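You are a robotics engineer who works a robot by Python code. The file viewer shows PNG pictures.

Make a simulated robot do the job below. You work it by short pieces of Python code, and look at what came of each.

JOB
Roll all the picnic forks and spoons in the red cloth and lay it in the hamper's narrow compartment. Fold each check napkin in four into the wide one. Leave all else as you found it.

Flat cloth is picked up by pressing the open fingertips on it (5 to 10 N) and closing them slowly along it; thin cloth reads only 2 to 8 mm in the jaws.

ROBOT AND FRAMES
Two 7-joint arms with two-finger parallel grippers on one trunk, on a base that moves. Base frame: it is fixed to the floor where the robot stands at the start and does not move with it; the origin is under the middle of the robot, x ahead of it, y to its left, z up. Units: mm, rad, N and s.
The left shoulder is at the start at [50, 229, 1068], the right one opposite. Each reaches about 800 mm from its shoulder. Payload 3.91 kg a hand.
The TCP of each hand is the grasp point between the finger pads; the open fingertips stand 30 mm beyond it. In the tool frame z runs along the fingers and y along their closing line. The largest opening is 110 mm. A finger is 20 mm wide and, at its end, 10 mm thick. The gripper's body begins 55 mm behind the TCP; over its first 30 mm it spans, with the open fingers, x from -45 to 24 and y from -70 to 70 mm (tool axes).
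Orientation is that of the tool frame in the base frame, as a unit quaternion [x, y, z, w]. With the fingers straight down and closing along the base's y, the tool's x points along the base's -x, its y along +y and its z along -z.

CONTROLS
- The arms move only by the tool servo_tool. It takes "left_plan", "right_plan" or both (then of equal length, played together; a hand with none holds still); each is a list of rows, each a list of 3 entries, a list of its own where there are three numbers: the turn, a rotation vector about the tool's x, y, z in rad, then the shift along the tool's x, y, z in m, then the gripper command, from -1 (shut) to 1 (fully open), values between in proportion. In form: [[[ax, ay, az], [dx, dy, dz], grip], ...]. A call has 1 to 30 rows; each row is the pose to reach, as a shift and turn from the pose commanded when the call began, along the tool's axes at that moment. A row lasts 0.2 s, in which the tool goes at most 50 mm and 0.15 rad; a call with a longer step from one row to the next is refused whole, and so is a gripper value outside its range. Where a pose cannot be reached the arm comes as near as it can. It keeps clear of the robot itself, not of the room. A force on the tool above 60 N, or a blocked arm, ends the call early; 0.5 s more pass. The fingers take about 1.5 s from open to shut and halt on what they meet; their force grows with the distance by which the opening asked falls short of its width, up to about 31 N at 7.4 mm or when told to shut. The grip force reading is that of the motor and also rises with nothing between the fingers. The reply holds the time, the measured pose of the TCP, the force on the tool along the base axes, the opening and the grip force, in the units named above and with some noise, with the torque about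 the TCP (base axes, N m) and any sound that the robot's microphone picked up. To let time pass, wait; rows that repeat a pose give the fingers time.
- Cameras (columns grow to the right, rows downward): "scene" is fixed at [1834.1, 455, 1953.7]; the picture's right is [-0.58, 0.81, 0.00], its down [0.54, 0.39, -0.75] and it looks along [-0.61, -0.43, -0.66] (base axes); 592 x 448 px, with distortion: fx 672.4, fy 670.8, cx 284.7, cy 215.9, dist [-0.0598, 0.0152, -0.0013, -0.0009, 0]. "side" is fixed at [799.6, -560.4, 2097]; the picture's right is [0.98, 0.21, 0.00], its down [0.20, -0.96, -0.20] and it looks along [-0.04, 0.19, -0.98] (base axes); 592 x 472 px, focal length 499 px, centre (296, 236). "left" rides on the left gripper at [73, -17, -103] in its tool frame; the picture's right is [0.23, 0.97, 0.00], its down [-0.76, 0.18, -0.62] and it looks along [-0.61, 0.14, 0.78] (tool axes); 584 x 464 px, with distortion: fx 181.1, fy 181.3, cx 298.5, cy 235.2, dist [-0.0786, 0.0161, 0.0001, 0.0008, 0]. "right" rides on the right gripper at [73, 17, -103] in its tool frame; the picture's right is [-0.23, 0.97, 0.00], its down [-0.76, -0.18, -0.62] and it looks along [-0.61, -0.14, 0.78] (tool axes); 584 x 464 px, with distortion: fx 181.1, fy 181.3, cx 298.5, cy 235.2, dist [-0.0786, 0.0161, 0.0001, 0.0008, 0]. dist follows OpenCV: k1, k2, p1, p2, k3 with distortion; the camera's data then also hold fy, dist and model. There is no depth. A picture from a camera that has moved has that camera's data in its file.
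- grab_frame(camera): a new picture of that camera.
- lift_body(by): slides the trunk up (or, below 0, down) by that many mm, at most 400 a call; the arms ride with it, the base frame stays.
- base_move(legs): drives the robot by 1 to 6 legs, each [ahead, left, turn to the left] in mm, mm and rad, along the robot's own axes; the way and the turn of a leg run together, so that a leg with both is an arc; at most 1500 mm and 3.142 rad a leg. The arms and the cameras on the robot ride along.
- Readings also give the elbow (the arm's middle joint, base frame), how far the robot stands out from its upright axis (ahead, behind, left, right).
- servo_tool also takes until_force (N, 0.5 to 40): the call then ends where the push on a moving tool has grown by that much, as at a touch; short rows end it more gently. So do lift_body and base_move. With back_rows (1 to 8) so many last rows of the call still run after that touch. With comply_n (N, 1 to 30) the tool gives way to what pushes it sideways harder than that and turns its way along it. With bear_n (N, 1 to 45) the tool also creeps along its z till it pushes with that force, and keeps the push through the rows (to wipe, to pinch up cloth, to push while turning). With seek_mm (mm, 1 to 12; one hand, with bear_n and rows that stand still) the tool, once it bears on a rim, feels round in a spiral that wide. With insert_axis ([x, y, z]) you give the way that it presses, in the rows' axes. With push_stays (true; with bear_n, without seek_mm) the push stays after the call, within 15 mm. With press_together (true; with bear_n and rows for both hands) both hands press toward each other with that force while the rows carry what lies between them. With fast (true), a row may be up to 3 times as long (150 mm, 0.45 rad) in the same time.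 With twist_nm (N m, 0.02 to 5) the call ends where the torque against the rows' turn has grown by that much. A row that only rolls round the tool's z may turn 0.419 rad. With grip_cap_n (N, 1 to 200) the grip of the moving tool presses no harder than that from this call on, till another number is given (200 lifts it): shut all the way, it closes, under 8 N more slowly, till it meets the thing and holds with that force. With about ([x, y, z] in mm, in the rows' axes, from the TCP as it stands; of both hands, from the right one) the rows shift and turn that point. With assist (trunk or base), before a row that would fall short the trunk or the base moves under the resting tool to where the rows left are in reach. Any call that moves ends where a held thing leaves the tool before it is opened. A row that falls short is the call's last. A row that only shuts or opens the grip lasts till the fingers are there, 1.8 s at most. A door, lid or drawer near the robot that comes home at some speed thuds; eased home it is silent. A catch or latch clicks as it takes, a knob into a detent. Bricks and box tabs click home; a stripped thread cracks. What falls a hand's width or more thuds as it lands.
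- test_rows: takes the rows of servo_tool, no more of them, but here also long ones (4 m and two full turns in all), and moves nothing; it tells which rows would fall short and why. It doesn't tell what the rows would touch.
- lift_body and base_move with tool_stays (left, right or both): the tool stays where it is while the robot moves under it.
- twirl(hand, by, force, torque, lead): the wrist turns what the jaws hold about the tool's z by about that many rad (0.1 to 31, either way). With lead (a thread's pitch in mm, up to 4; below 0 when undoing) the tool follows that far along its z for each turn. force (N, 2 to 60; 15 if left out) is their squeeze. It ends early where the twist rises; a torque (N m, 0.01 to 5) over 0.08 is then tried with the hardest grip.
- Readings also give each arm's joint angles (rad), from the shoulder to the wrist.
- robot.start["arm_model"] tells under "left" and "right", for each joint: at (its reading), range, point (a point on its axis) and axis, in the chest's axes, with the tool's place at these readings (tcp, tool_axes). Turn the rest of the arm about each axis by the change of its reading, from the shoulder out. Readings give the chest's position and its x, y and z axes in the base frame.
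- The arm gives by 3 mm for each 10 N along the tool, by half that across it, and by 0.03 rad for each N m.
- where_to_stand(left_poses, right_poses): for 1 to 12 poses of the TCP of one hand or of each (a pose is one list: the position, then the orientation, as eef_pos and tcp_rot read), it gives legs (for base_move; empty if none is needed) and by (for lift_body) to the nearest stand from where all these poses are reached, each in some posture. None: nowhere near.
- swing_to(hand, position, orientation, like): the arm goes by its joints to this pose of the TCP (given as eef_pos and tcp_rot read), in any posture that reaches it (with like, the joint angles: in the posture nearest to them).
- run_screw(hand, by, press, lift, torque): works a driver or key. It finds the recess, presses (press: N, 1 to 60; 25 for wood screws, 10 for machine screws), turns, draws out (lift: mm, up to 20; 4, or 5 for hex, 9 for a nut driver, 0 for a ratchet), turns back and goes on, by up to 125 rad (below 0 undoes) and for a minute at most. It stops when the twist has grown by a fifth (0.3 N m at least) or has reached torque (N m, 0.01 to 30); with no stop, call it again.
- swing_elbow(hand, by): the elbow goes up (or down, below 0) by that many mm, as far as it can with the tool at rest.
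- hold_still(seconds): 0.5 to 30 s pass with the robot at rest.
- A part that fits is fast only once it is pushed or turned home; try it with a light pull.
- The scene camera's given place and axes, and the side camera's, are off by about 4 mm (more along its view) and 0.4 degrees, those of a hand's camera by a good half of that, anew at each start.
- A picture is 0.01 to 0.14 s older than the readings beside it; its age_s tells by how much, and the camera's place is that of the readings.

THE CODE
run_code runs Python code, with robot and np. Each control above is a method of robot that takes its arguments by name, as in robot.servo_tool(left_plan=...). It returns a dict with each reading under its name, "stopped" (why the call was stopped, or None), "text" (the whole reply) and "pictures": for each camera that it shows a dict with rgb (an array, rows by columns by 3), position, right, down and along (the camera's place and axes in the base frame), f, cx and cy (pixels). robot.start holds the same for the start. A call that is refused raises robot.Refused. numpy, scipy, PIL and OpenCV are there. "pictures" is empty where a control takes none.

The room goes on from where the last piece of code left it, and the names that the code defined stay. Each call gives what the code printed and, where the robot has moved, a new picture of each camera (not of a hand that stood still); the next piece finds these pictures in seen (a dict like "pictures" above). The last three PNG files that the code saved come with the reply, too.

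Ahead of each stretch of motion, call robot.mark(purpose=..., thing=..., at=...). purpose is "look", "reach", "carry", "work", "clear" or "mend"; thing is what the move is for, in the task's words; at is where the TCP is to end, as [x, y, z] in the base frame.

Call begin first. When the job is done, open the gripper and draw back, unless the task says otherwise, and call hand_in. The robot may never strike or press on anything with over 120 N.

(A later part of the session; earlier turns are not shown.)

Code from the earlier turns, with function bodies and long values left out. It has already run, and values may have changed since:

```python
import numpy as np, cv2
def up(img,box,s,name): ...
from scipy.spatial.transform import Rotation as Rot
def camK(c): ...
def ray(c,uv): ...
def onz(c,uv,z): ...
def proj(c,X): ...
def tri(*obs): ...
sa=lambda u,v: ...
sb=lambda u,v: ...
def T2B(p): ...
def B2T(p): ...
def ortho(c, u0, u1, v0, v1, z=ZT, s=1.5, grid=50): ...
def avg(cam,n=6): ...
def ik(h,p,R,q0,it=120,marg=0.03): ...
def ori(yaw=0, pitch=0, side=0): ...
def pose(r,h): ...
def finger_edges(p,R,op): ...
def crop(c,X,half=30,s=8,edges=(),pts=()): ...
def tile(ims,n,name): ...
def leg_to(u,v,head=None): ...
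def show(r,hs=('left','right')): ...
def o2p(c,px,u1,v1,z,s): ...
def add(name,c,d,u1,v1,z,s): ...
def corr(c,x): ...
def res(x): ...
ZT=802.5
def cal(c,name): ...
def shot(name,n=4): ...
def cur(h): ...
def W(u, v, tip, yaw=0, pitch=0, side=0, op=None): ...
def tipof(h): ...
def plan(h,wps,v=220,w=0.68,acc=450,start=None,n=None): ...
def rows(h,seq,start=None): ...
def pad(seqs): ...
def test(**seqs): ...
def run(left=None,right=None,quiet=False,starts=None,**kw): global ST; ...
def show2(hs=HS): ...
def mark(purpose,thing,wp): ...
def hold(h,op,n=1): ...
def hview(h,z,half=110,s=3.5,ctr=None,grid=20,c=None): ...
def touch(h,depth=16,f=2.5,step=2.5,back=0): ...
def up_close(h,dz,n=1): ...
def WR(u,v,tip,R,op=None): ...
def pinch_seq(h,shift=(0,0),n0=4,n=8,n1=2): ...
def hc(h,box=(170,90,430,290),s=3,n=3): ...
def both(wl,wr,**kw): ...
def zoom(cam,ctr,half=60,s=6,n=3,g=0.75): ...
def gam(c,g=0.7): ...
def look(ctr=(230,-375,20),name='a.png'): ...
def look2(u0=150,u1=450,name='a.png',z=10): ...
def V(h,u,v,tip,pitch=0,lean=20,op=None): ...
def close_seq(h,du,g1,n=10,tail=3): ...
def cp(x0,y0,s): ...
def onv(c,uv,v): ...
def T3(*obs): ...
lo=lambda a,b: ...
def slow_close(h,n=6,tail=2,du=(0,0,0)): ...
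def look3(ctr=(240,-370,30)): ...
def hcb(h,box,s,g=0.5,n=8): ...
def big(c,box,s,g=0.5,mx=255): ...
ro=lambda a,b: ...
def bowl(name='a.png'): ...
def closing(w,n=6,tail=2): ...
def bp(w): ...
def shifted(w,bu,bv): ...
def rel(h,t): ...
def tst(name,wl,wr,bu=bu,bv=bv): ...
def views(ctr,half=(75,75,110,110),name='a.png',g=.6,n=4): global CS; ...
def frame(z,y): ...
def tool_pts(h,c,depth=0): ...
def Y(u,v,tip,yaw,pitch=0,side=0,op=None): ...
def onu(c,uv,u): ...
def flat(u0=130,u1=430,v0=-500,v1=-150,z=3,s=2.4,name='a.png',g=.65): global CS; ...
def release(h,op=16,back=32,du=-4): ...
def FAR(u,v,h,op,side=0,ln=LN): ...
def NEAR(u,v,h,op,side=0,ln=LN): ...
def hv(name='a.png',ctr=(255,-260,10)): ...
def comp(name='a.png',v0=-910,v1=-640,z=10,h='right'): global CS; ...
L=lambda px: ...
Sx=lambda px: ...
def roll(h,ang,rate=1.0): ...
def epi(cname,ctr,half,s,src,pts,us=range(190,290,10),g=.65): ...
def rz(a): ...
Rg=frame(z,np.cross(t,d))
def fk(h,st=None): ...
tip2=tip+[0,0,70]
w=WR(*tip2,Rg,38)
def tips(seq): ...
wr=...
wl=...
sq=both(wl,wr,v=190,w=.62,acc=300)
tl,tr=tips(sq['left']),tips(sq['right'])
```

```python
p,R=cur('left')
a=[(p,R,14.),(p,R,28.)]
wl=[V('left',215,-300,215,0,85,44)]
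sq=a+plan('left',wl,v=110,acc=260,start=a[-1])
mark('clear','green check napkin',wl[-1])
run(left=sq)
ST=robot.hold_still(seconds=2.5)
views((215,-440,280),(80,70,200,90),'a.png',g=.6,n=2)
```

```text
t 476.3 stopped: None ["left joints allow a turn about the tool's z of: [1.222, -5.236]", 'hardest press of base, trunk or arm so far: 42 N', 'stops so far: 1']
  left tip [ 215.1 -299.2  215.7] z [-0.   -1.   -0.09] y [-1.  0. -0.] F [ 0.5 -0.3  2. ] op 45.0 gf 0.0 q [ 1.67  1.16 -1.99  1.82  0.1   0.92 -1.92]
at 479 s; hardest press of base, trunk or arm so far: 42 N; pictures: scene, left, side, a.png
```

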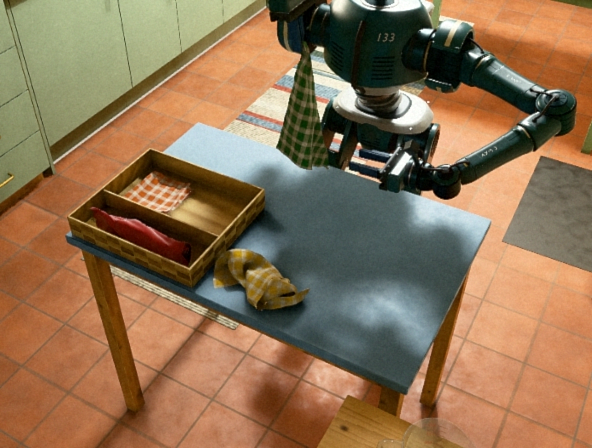

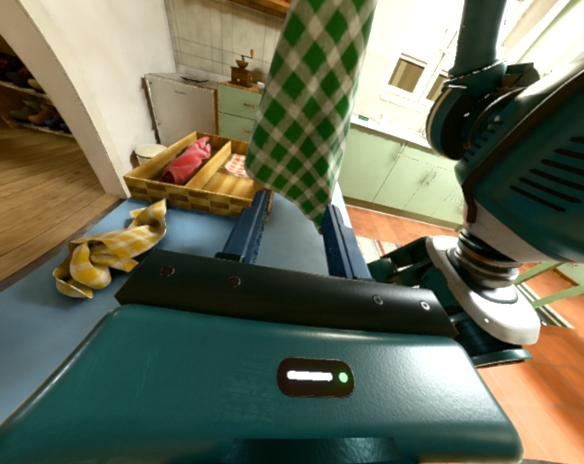

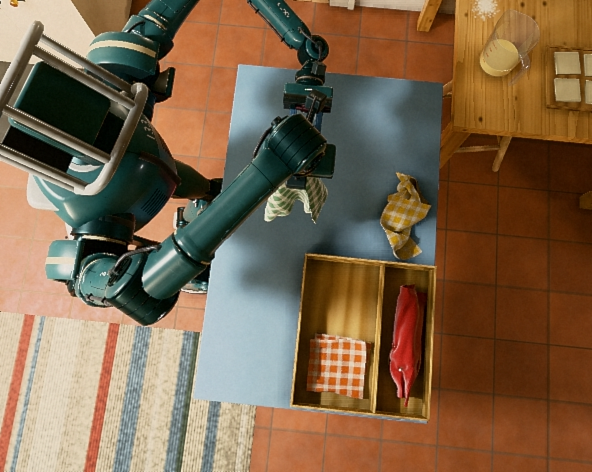

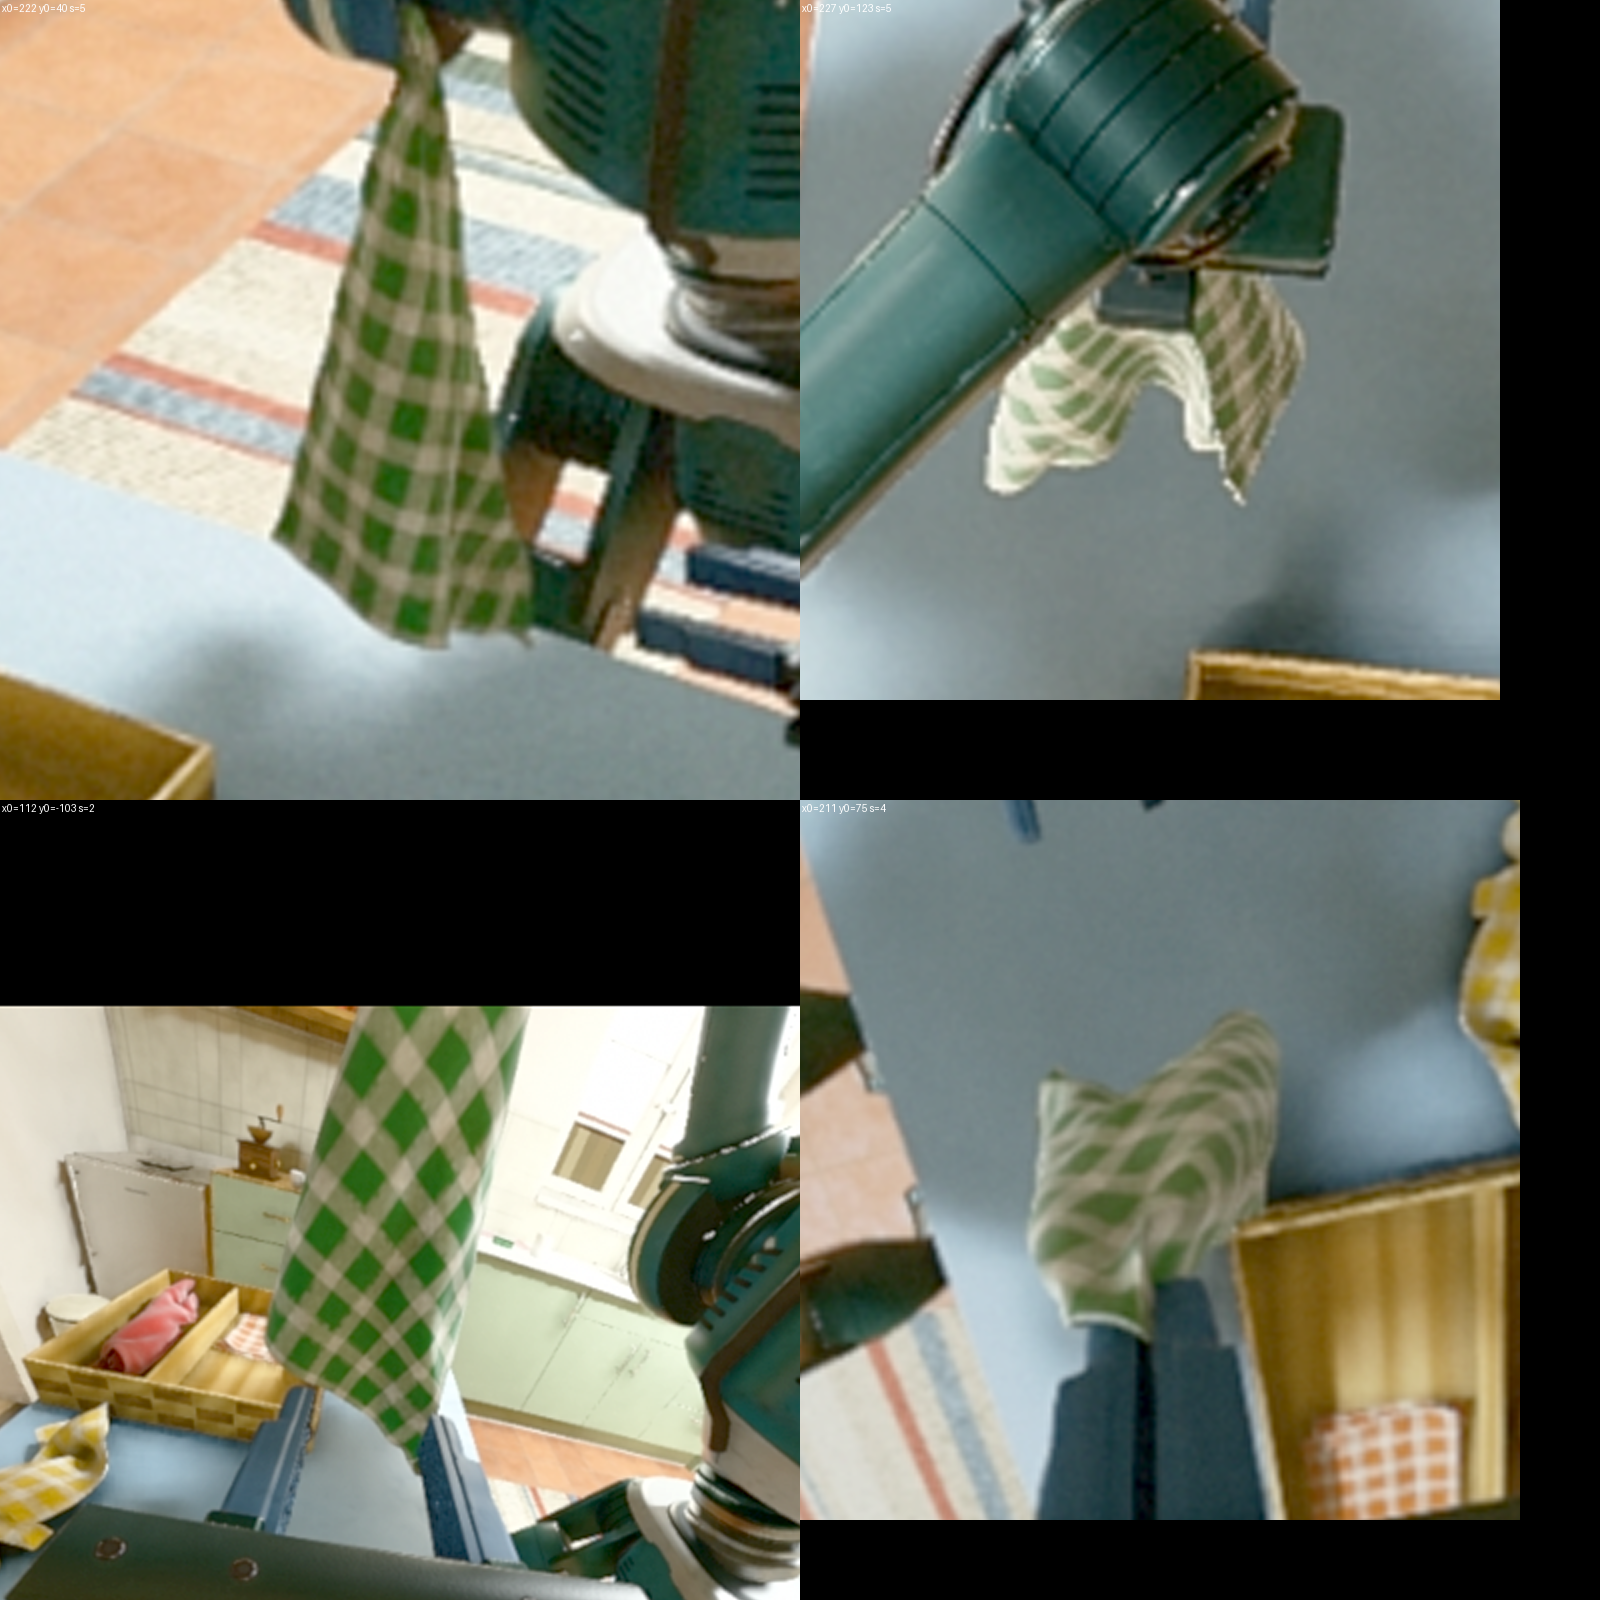

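```python
CS={k:shot(k,8 if k in('scene','side') else 3) for k in('scene','side','left','right')}
tile([crop(gam(CS['side'],.9),T2B([210,-440,ZT+230]),40,12),crop(gam(CS['right'],.6),T2B([215,-430,ZT+350]),55,8)],2,'a.png')
```

```text
at 479 s; hardest press of base, trunk or arm so far: 42 N; pictures: a.png
```

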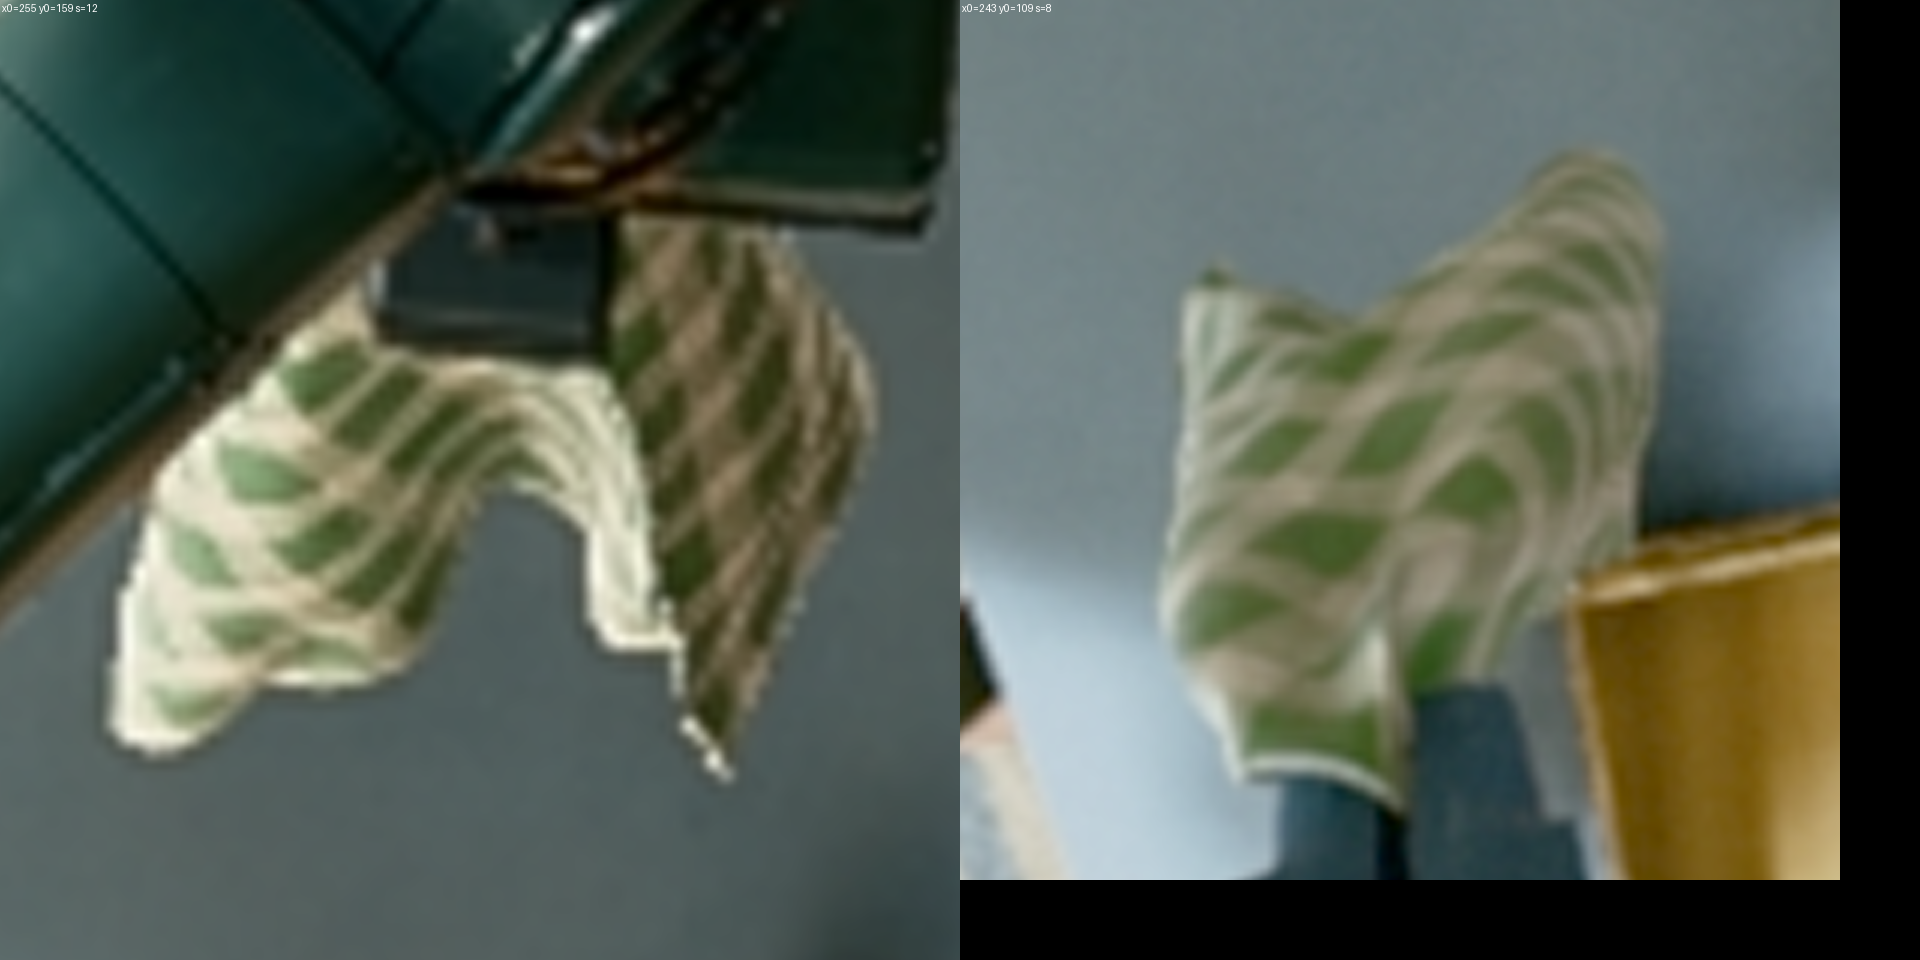

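```python
pR,RR_=cur('right')
for tipf,ex in [((215,-450,460),0),((215,-455,430),0),((215,-455,430),15)]:
    wr=[WR(215,(-450+tipf[1])/2,(460+tipf[2])/2,Rot.from_euler('x',ex/2,degrees=True).as_matrix()@rz(-90)@RR_,0),WR(*tipf,Rot.from_euler('x',ex,degrees=True).as_matrix()@rz(-179)@RR_,0)]
    test(right=plan('right',wr,v=150,w=.7,acc=220))
```

```text
25 rows: every row is in reach
25 rows: every row is in reach
25 rows: every row is in reach
at 479 s; hardest press of base, trunk or arm so far: 42 N; pictures: scene, side
```

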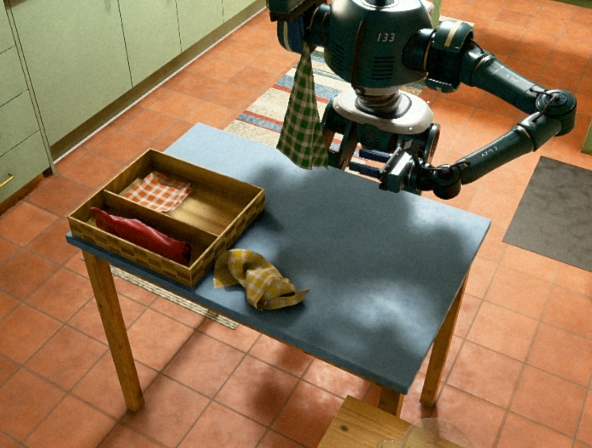

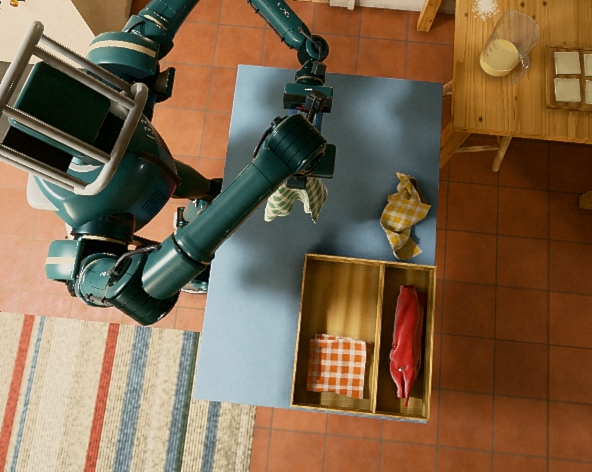

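```python
ex=22;tipf=(225,-455,440)
wr=[WR(220,-452,450,Rot.from_euler('x',ex/2,degrees=True).as_matrix()@rz(-90)@RR_,0),WR(*tipf,Rot.from_euler('x',ex,degrees=True).as_matrix()@rz(-179)@RR_,0)]
sq=plan('right',wr,v=150,w=.7,acc=160)
mark('work','green check napkin',wr[-1])
run(right=sq);print(fk('right').round(0)[3:6])
ST=robot.hold_still(seconds=2)
views((205,-430,230),(60,60,110,90),'a.png',g=.6,n=2)
```

```text
t 485.0 stopped: None ["right joints allow a turn about the tool's z of: [0.873, -5.76]", 'hardest press of base, trunk or arm so far: 42 N', 'stops so far: 1']
  right tip [ 224.3 -455.   439.8] z [ 0.01  0.21 -0.98] y [-1.   -0.02 -0.01] F [ 0.1 -0.3 -0.4] op 1.8 gf 30.8 q [ 2.61  0.18 -2.17  1.18 -0.4   1.59  2.34]
[[   5. -697.  587.]
 [  78. -641.  620.]
 [ 223. -501.  655.]]
at 490 s; hardest press of base, trunk or arm so far: 42 N; pictures: scene, right, side, a.png
```

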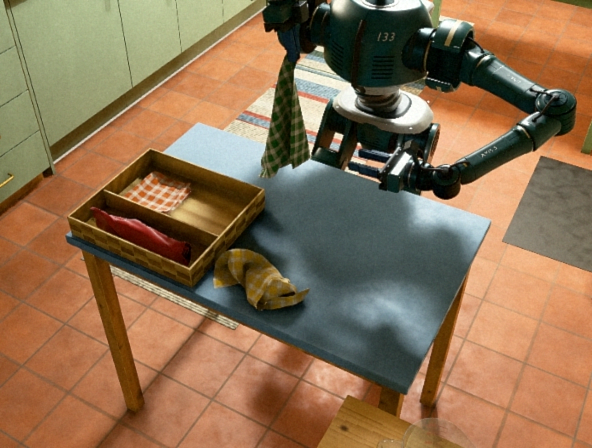

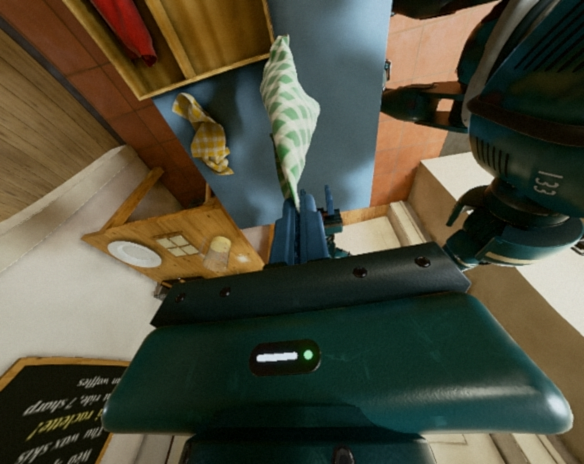

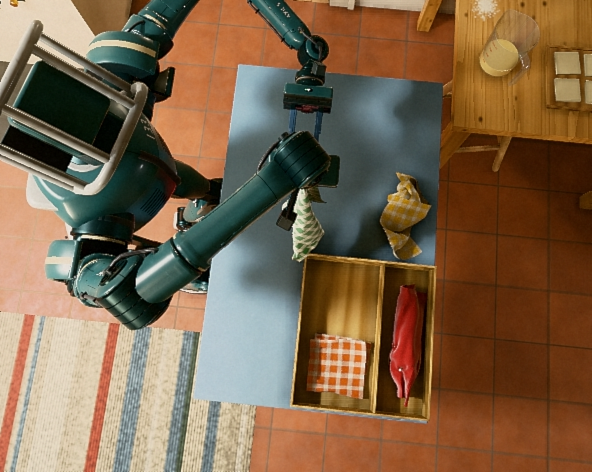

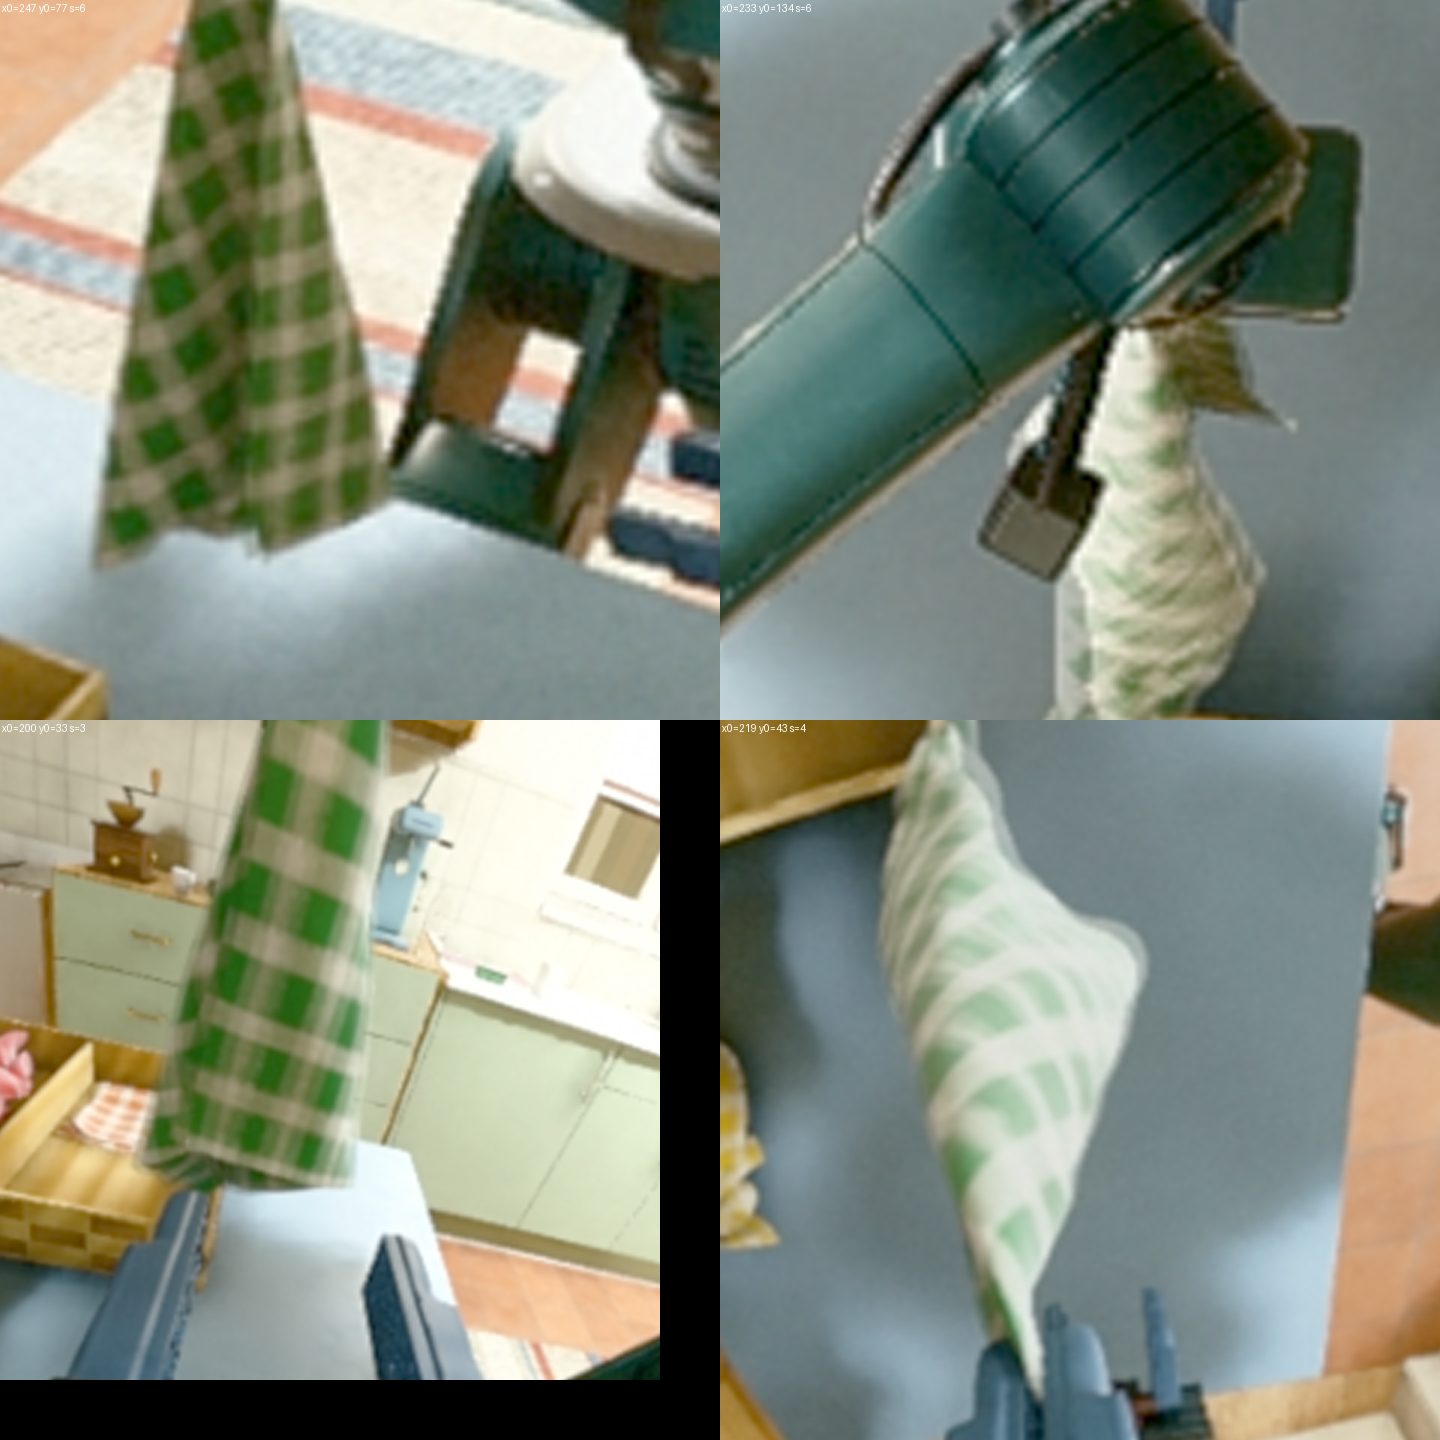

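```python
ST=robot.hold_still(seconds=4)
views((235,-445,230),(50,50,100,90),'a.png',g=.6,n=2)
```

```text
at 497 s; hardest press of base, trunk or arm so far: 42 N; pictures: scene, side, a.png
```

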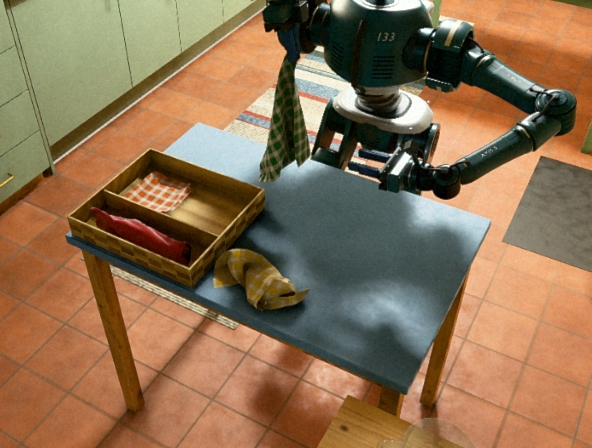

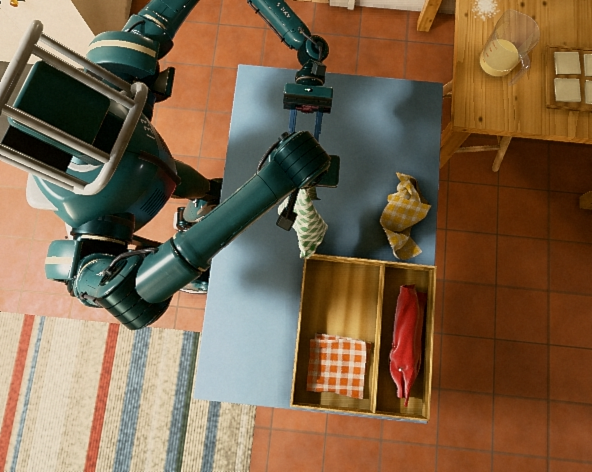

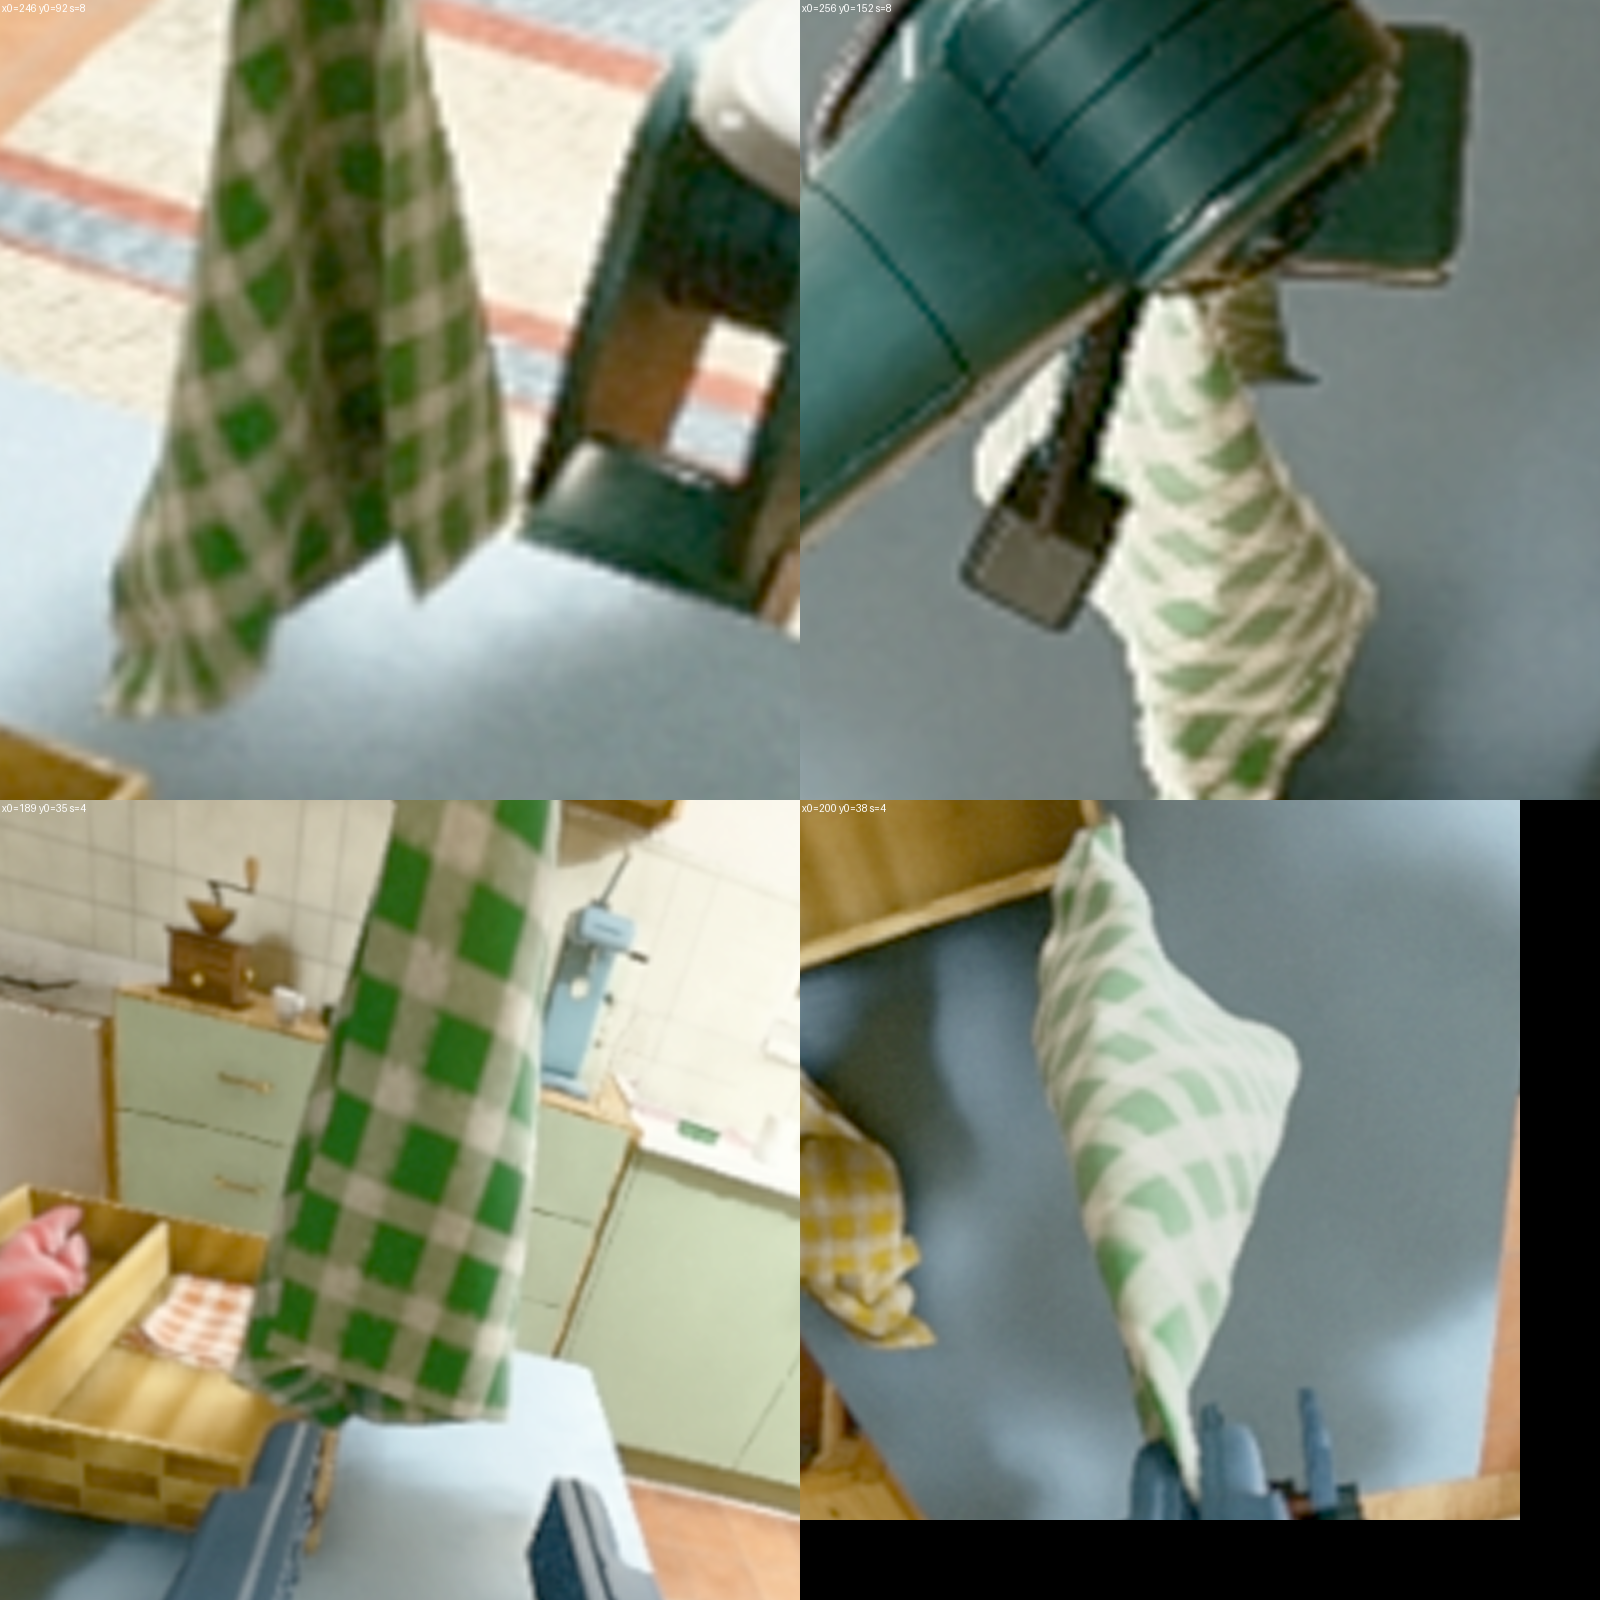

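```python
views((250,-425,225),(24,30,50,90),'a.png',g=.6,n=1)
print(T3((CS['scene'],cp(246,92,8)(420,602)),(CS['side'],cp(256,152,8)(518,380)),(CS['left'],cp(189,35,4)(235,578))))
```

```text
(array([ 271.5, -417.5,  176.8]), [11.2, 4.6, 13.9])
at 497 s; hardest press of base, trunk or arm so far: 42 N; pictures: a.png
```

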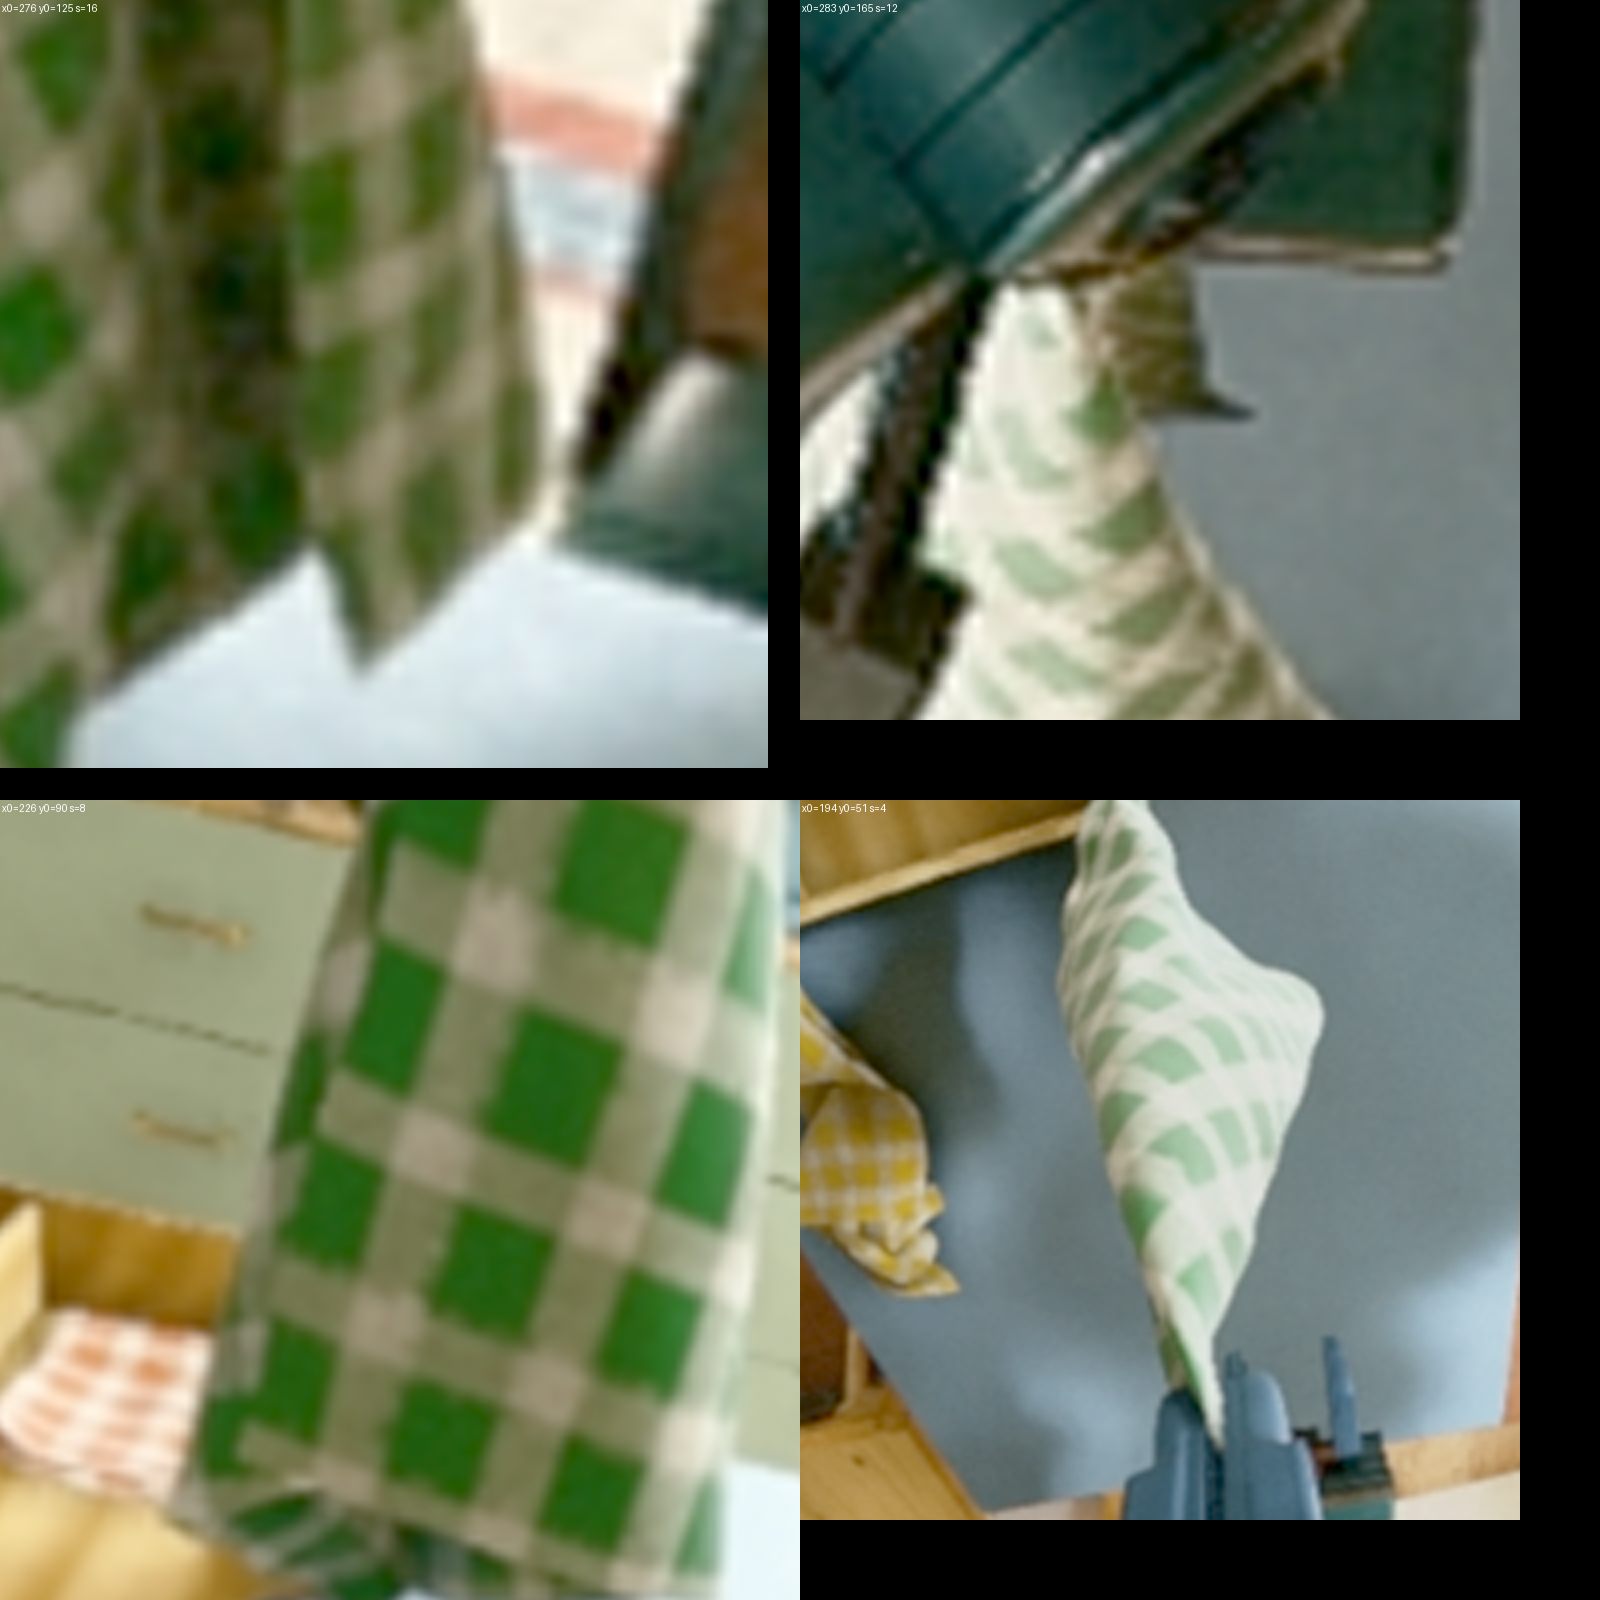

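```python
pR,RR_=cur('right')
wr=[WR(235,-455,440,rz(88)@RR_,0)]
wl=[V('left',208,-352,208,0,90,44)]
sq=both(wl,wr,v=150,w=.55,acc=110)
test(**sq)
mark('reach','green check napkin',wl[-1])
run(**sq);print(fk('left').round(0)[3:6])
ST=robot.hold_still(seconds=3)
views((205,-415,205),(36,50,70,90),'a.png',g=.6,n=1)
```

```text
19 rows: every row is in reach
t 501.9 stopped: None ["left joints allow a turn about the tool's z of: [1.92, -5.411]", "right joints allow a turn about the tool's z of: [2.443, -3.665]", 'hardest press of base, trunk or arm so far: 42 N', 'stops so far: 1']
  left tip [ 207.7 -351.8  207.6] z [-0.   -1.   -0.01] y [-1.  0.  0.] F [-0.1 -0.4  2.4] op 45.0 gf 0.0 q [ 1.53  1.06 -1.91  1.87  0.21  0.8  -2.05]
  right tip [ 235.1 -455.1  440.7] z [-0.21  0.01 -0.98] y [-0.02 -1.   -0.01] F [-0.5 -0.5  0.2] op 1.8 gf 31.2 q [ 2.44 -0.08 -2.26  0.71 -0.34  2.01  0.69]
[[   5.   63.  315.]
 [  80.   10.  279.]
 [ 208. -132.  209.]]
at 505 s; hardest press of base, trunk or arm so far: 42 N; pictures: scene, right, left, side, a.png
```

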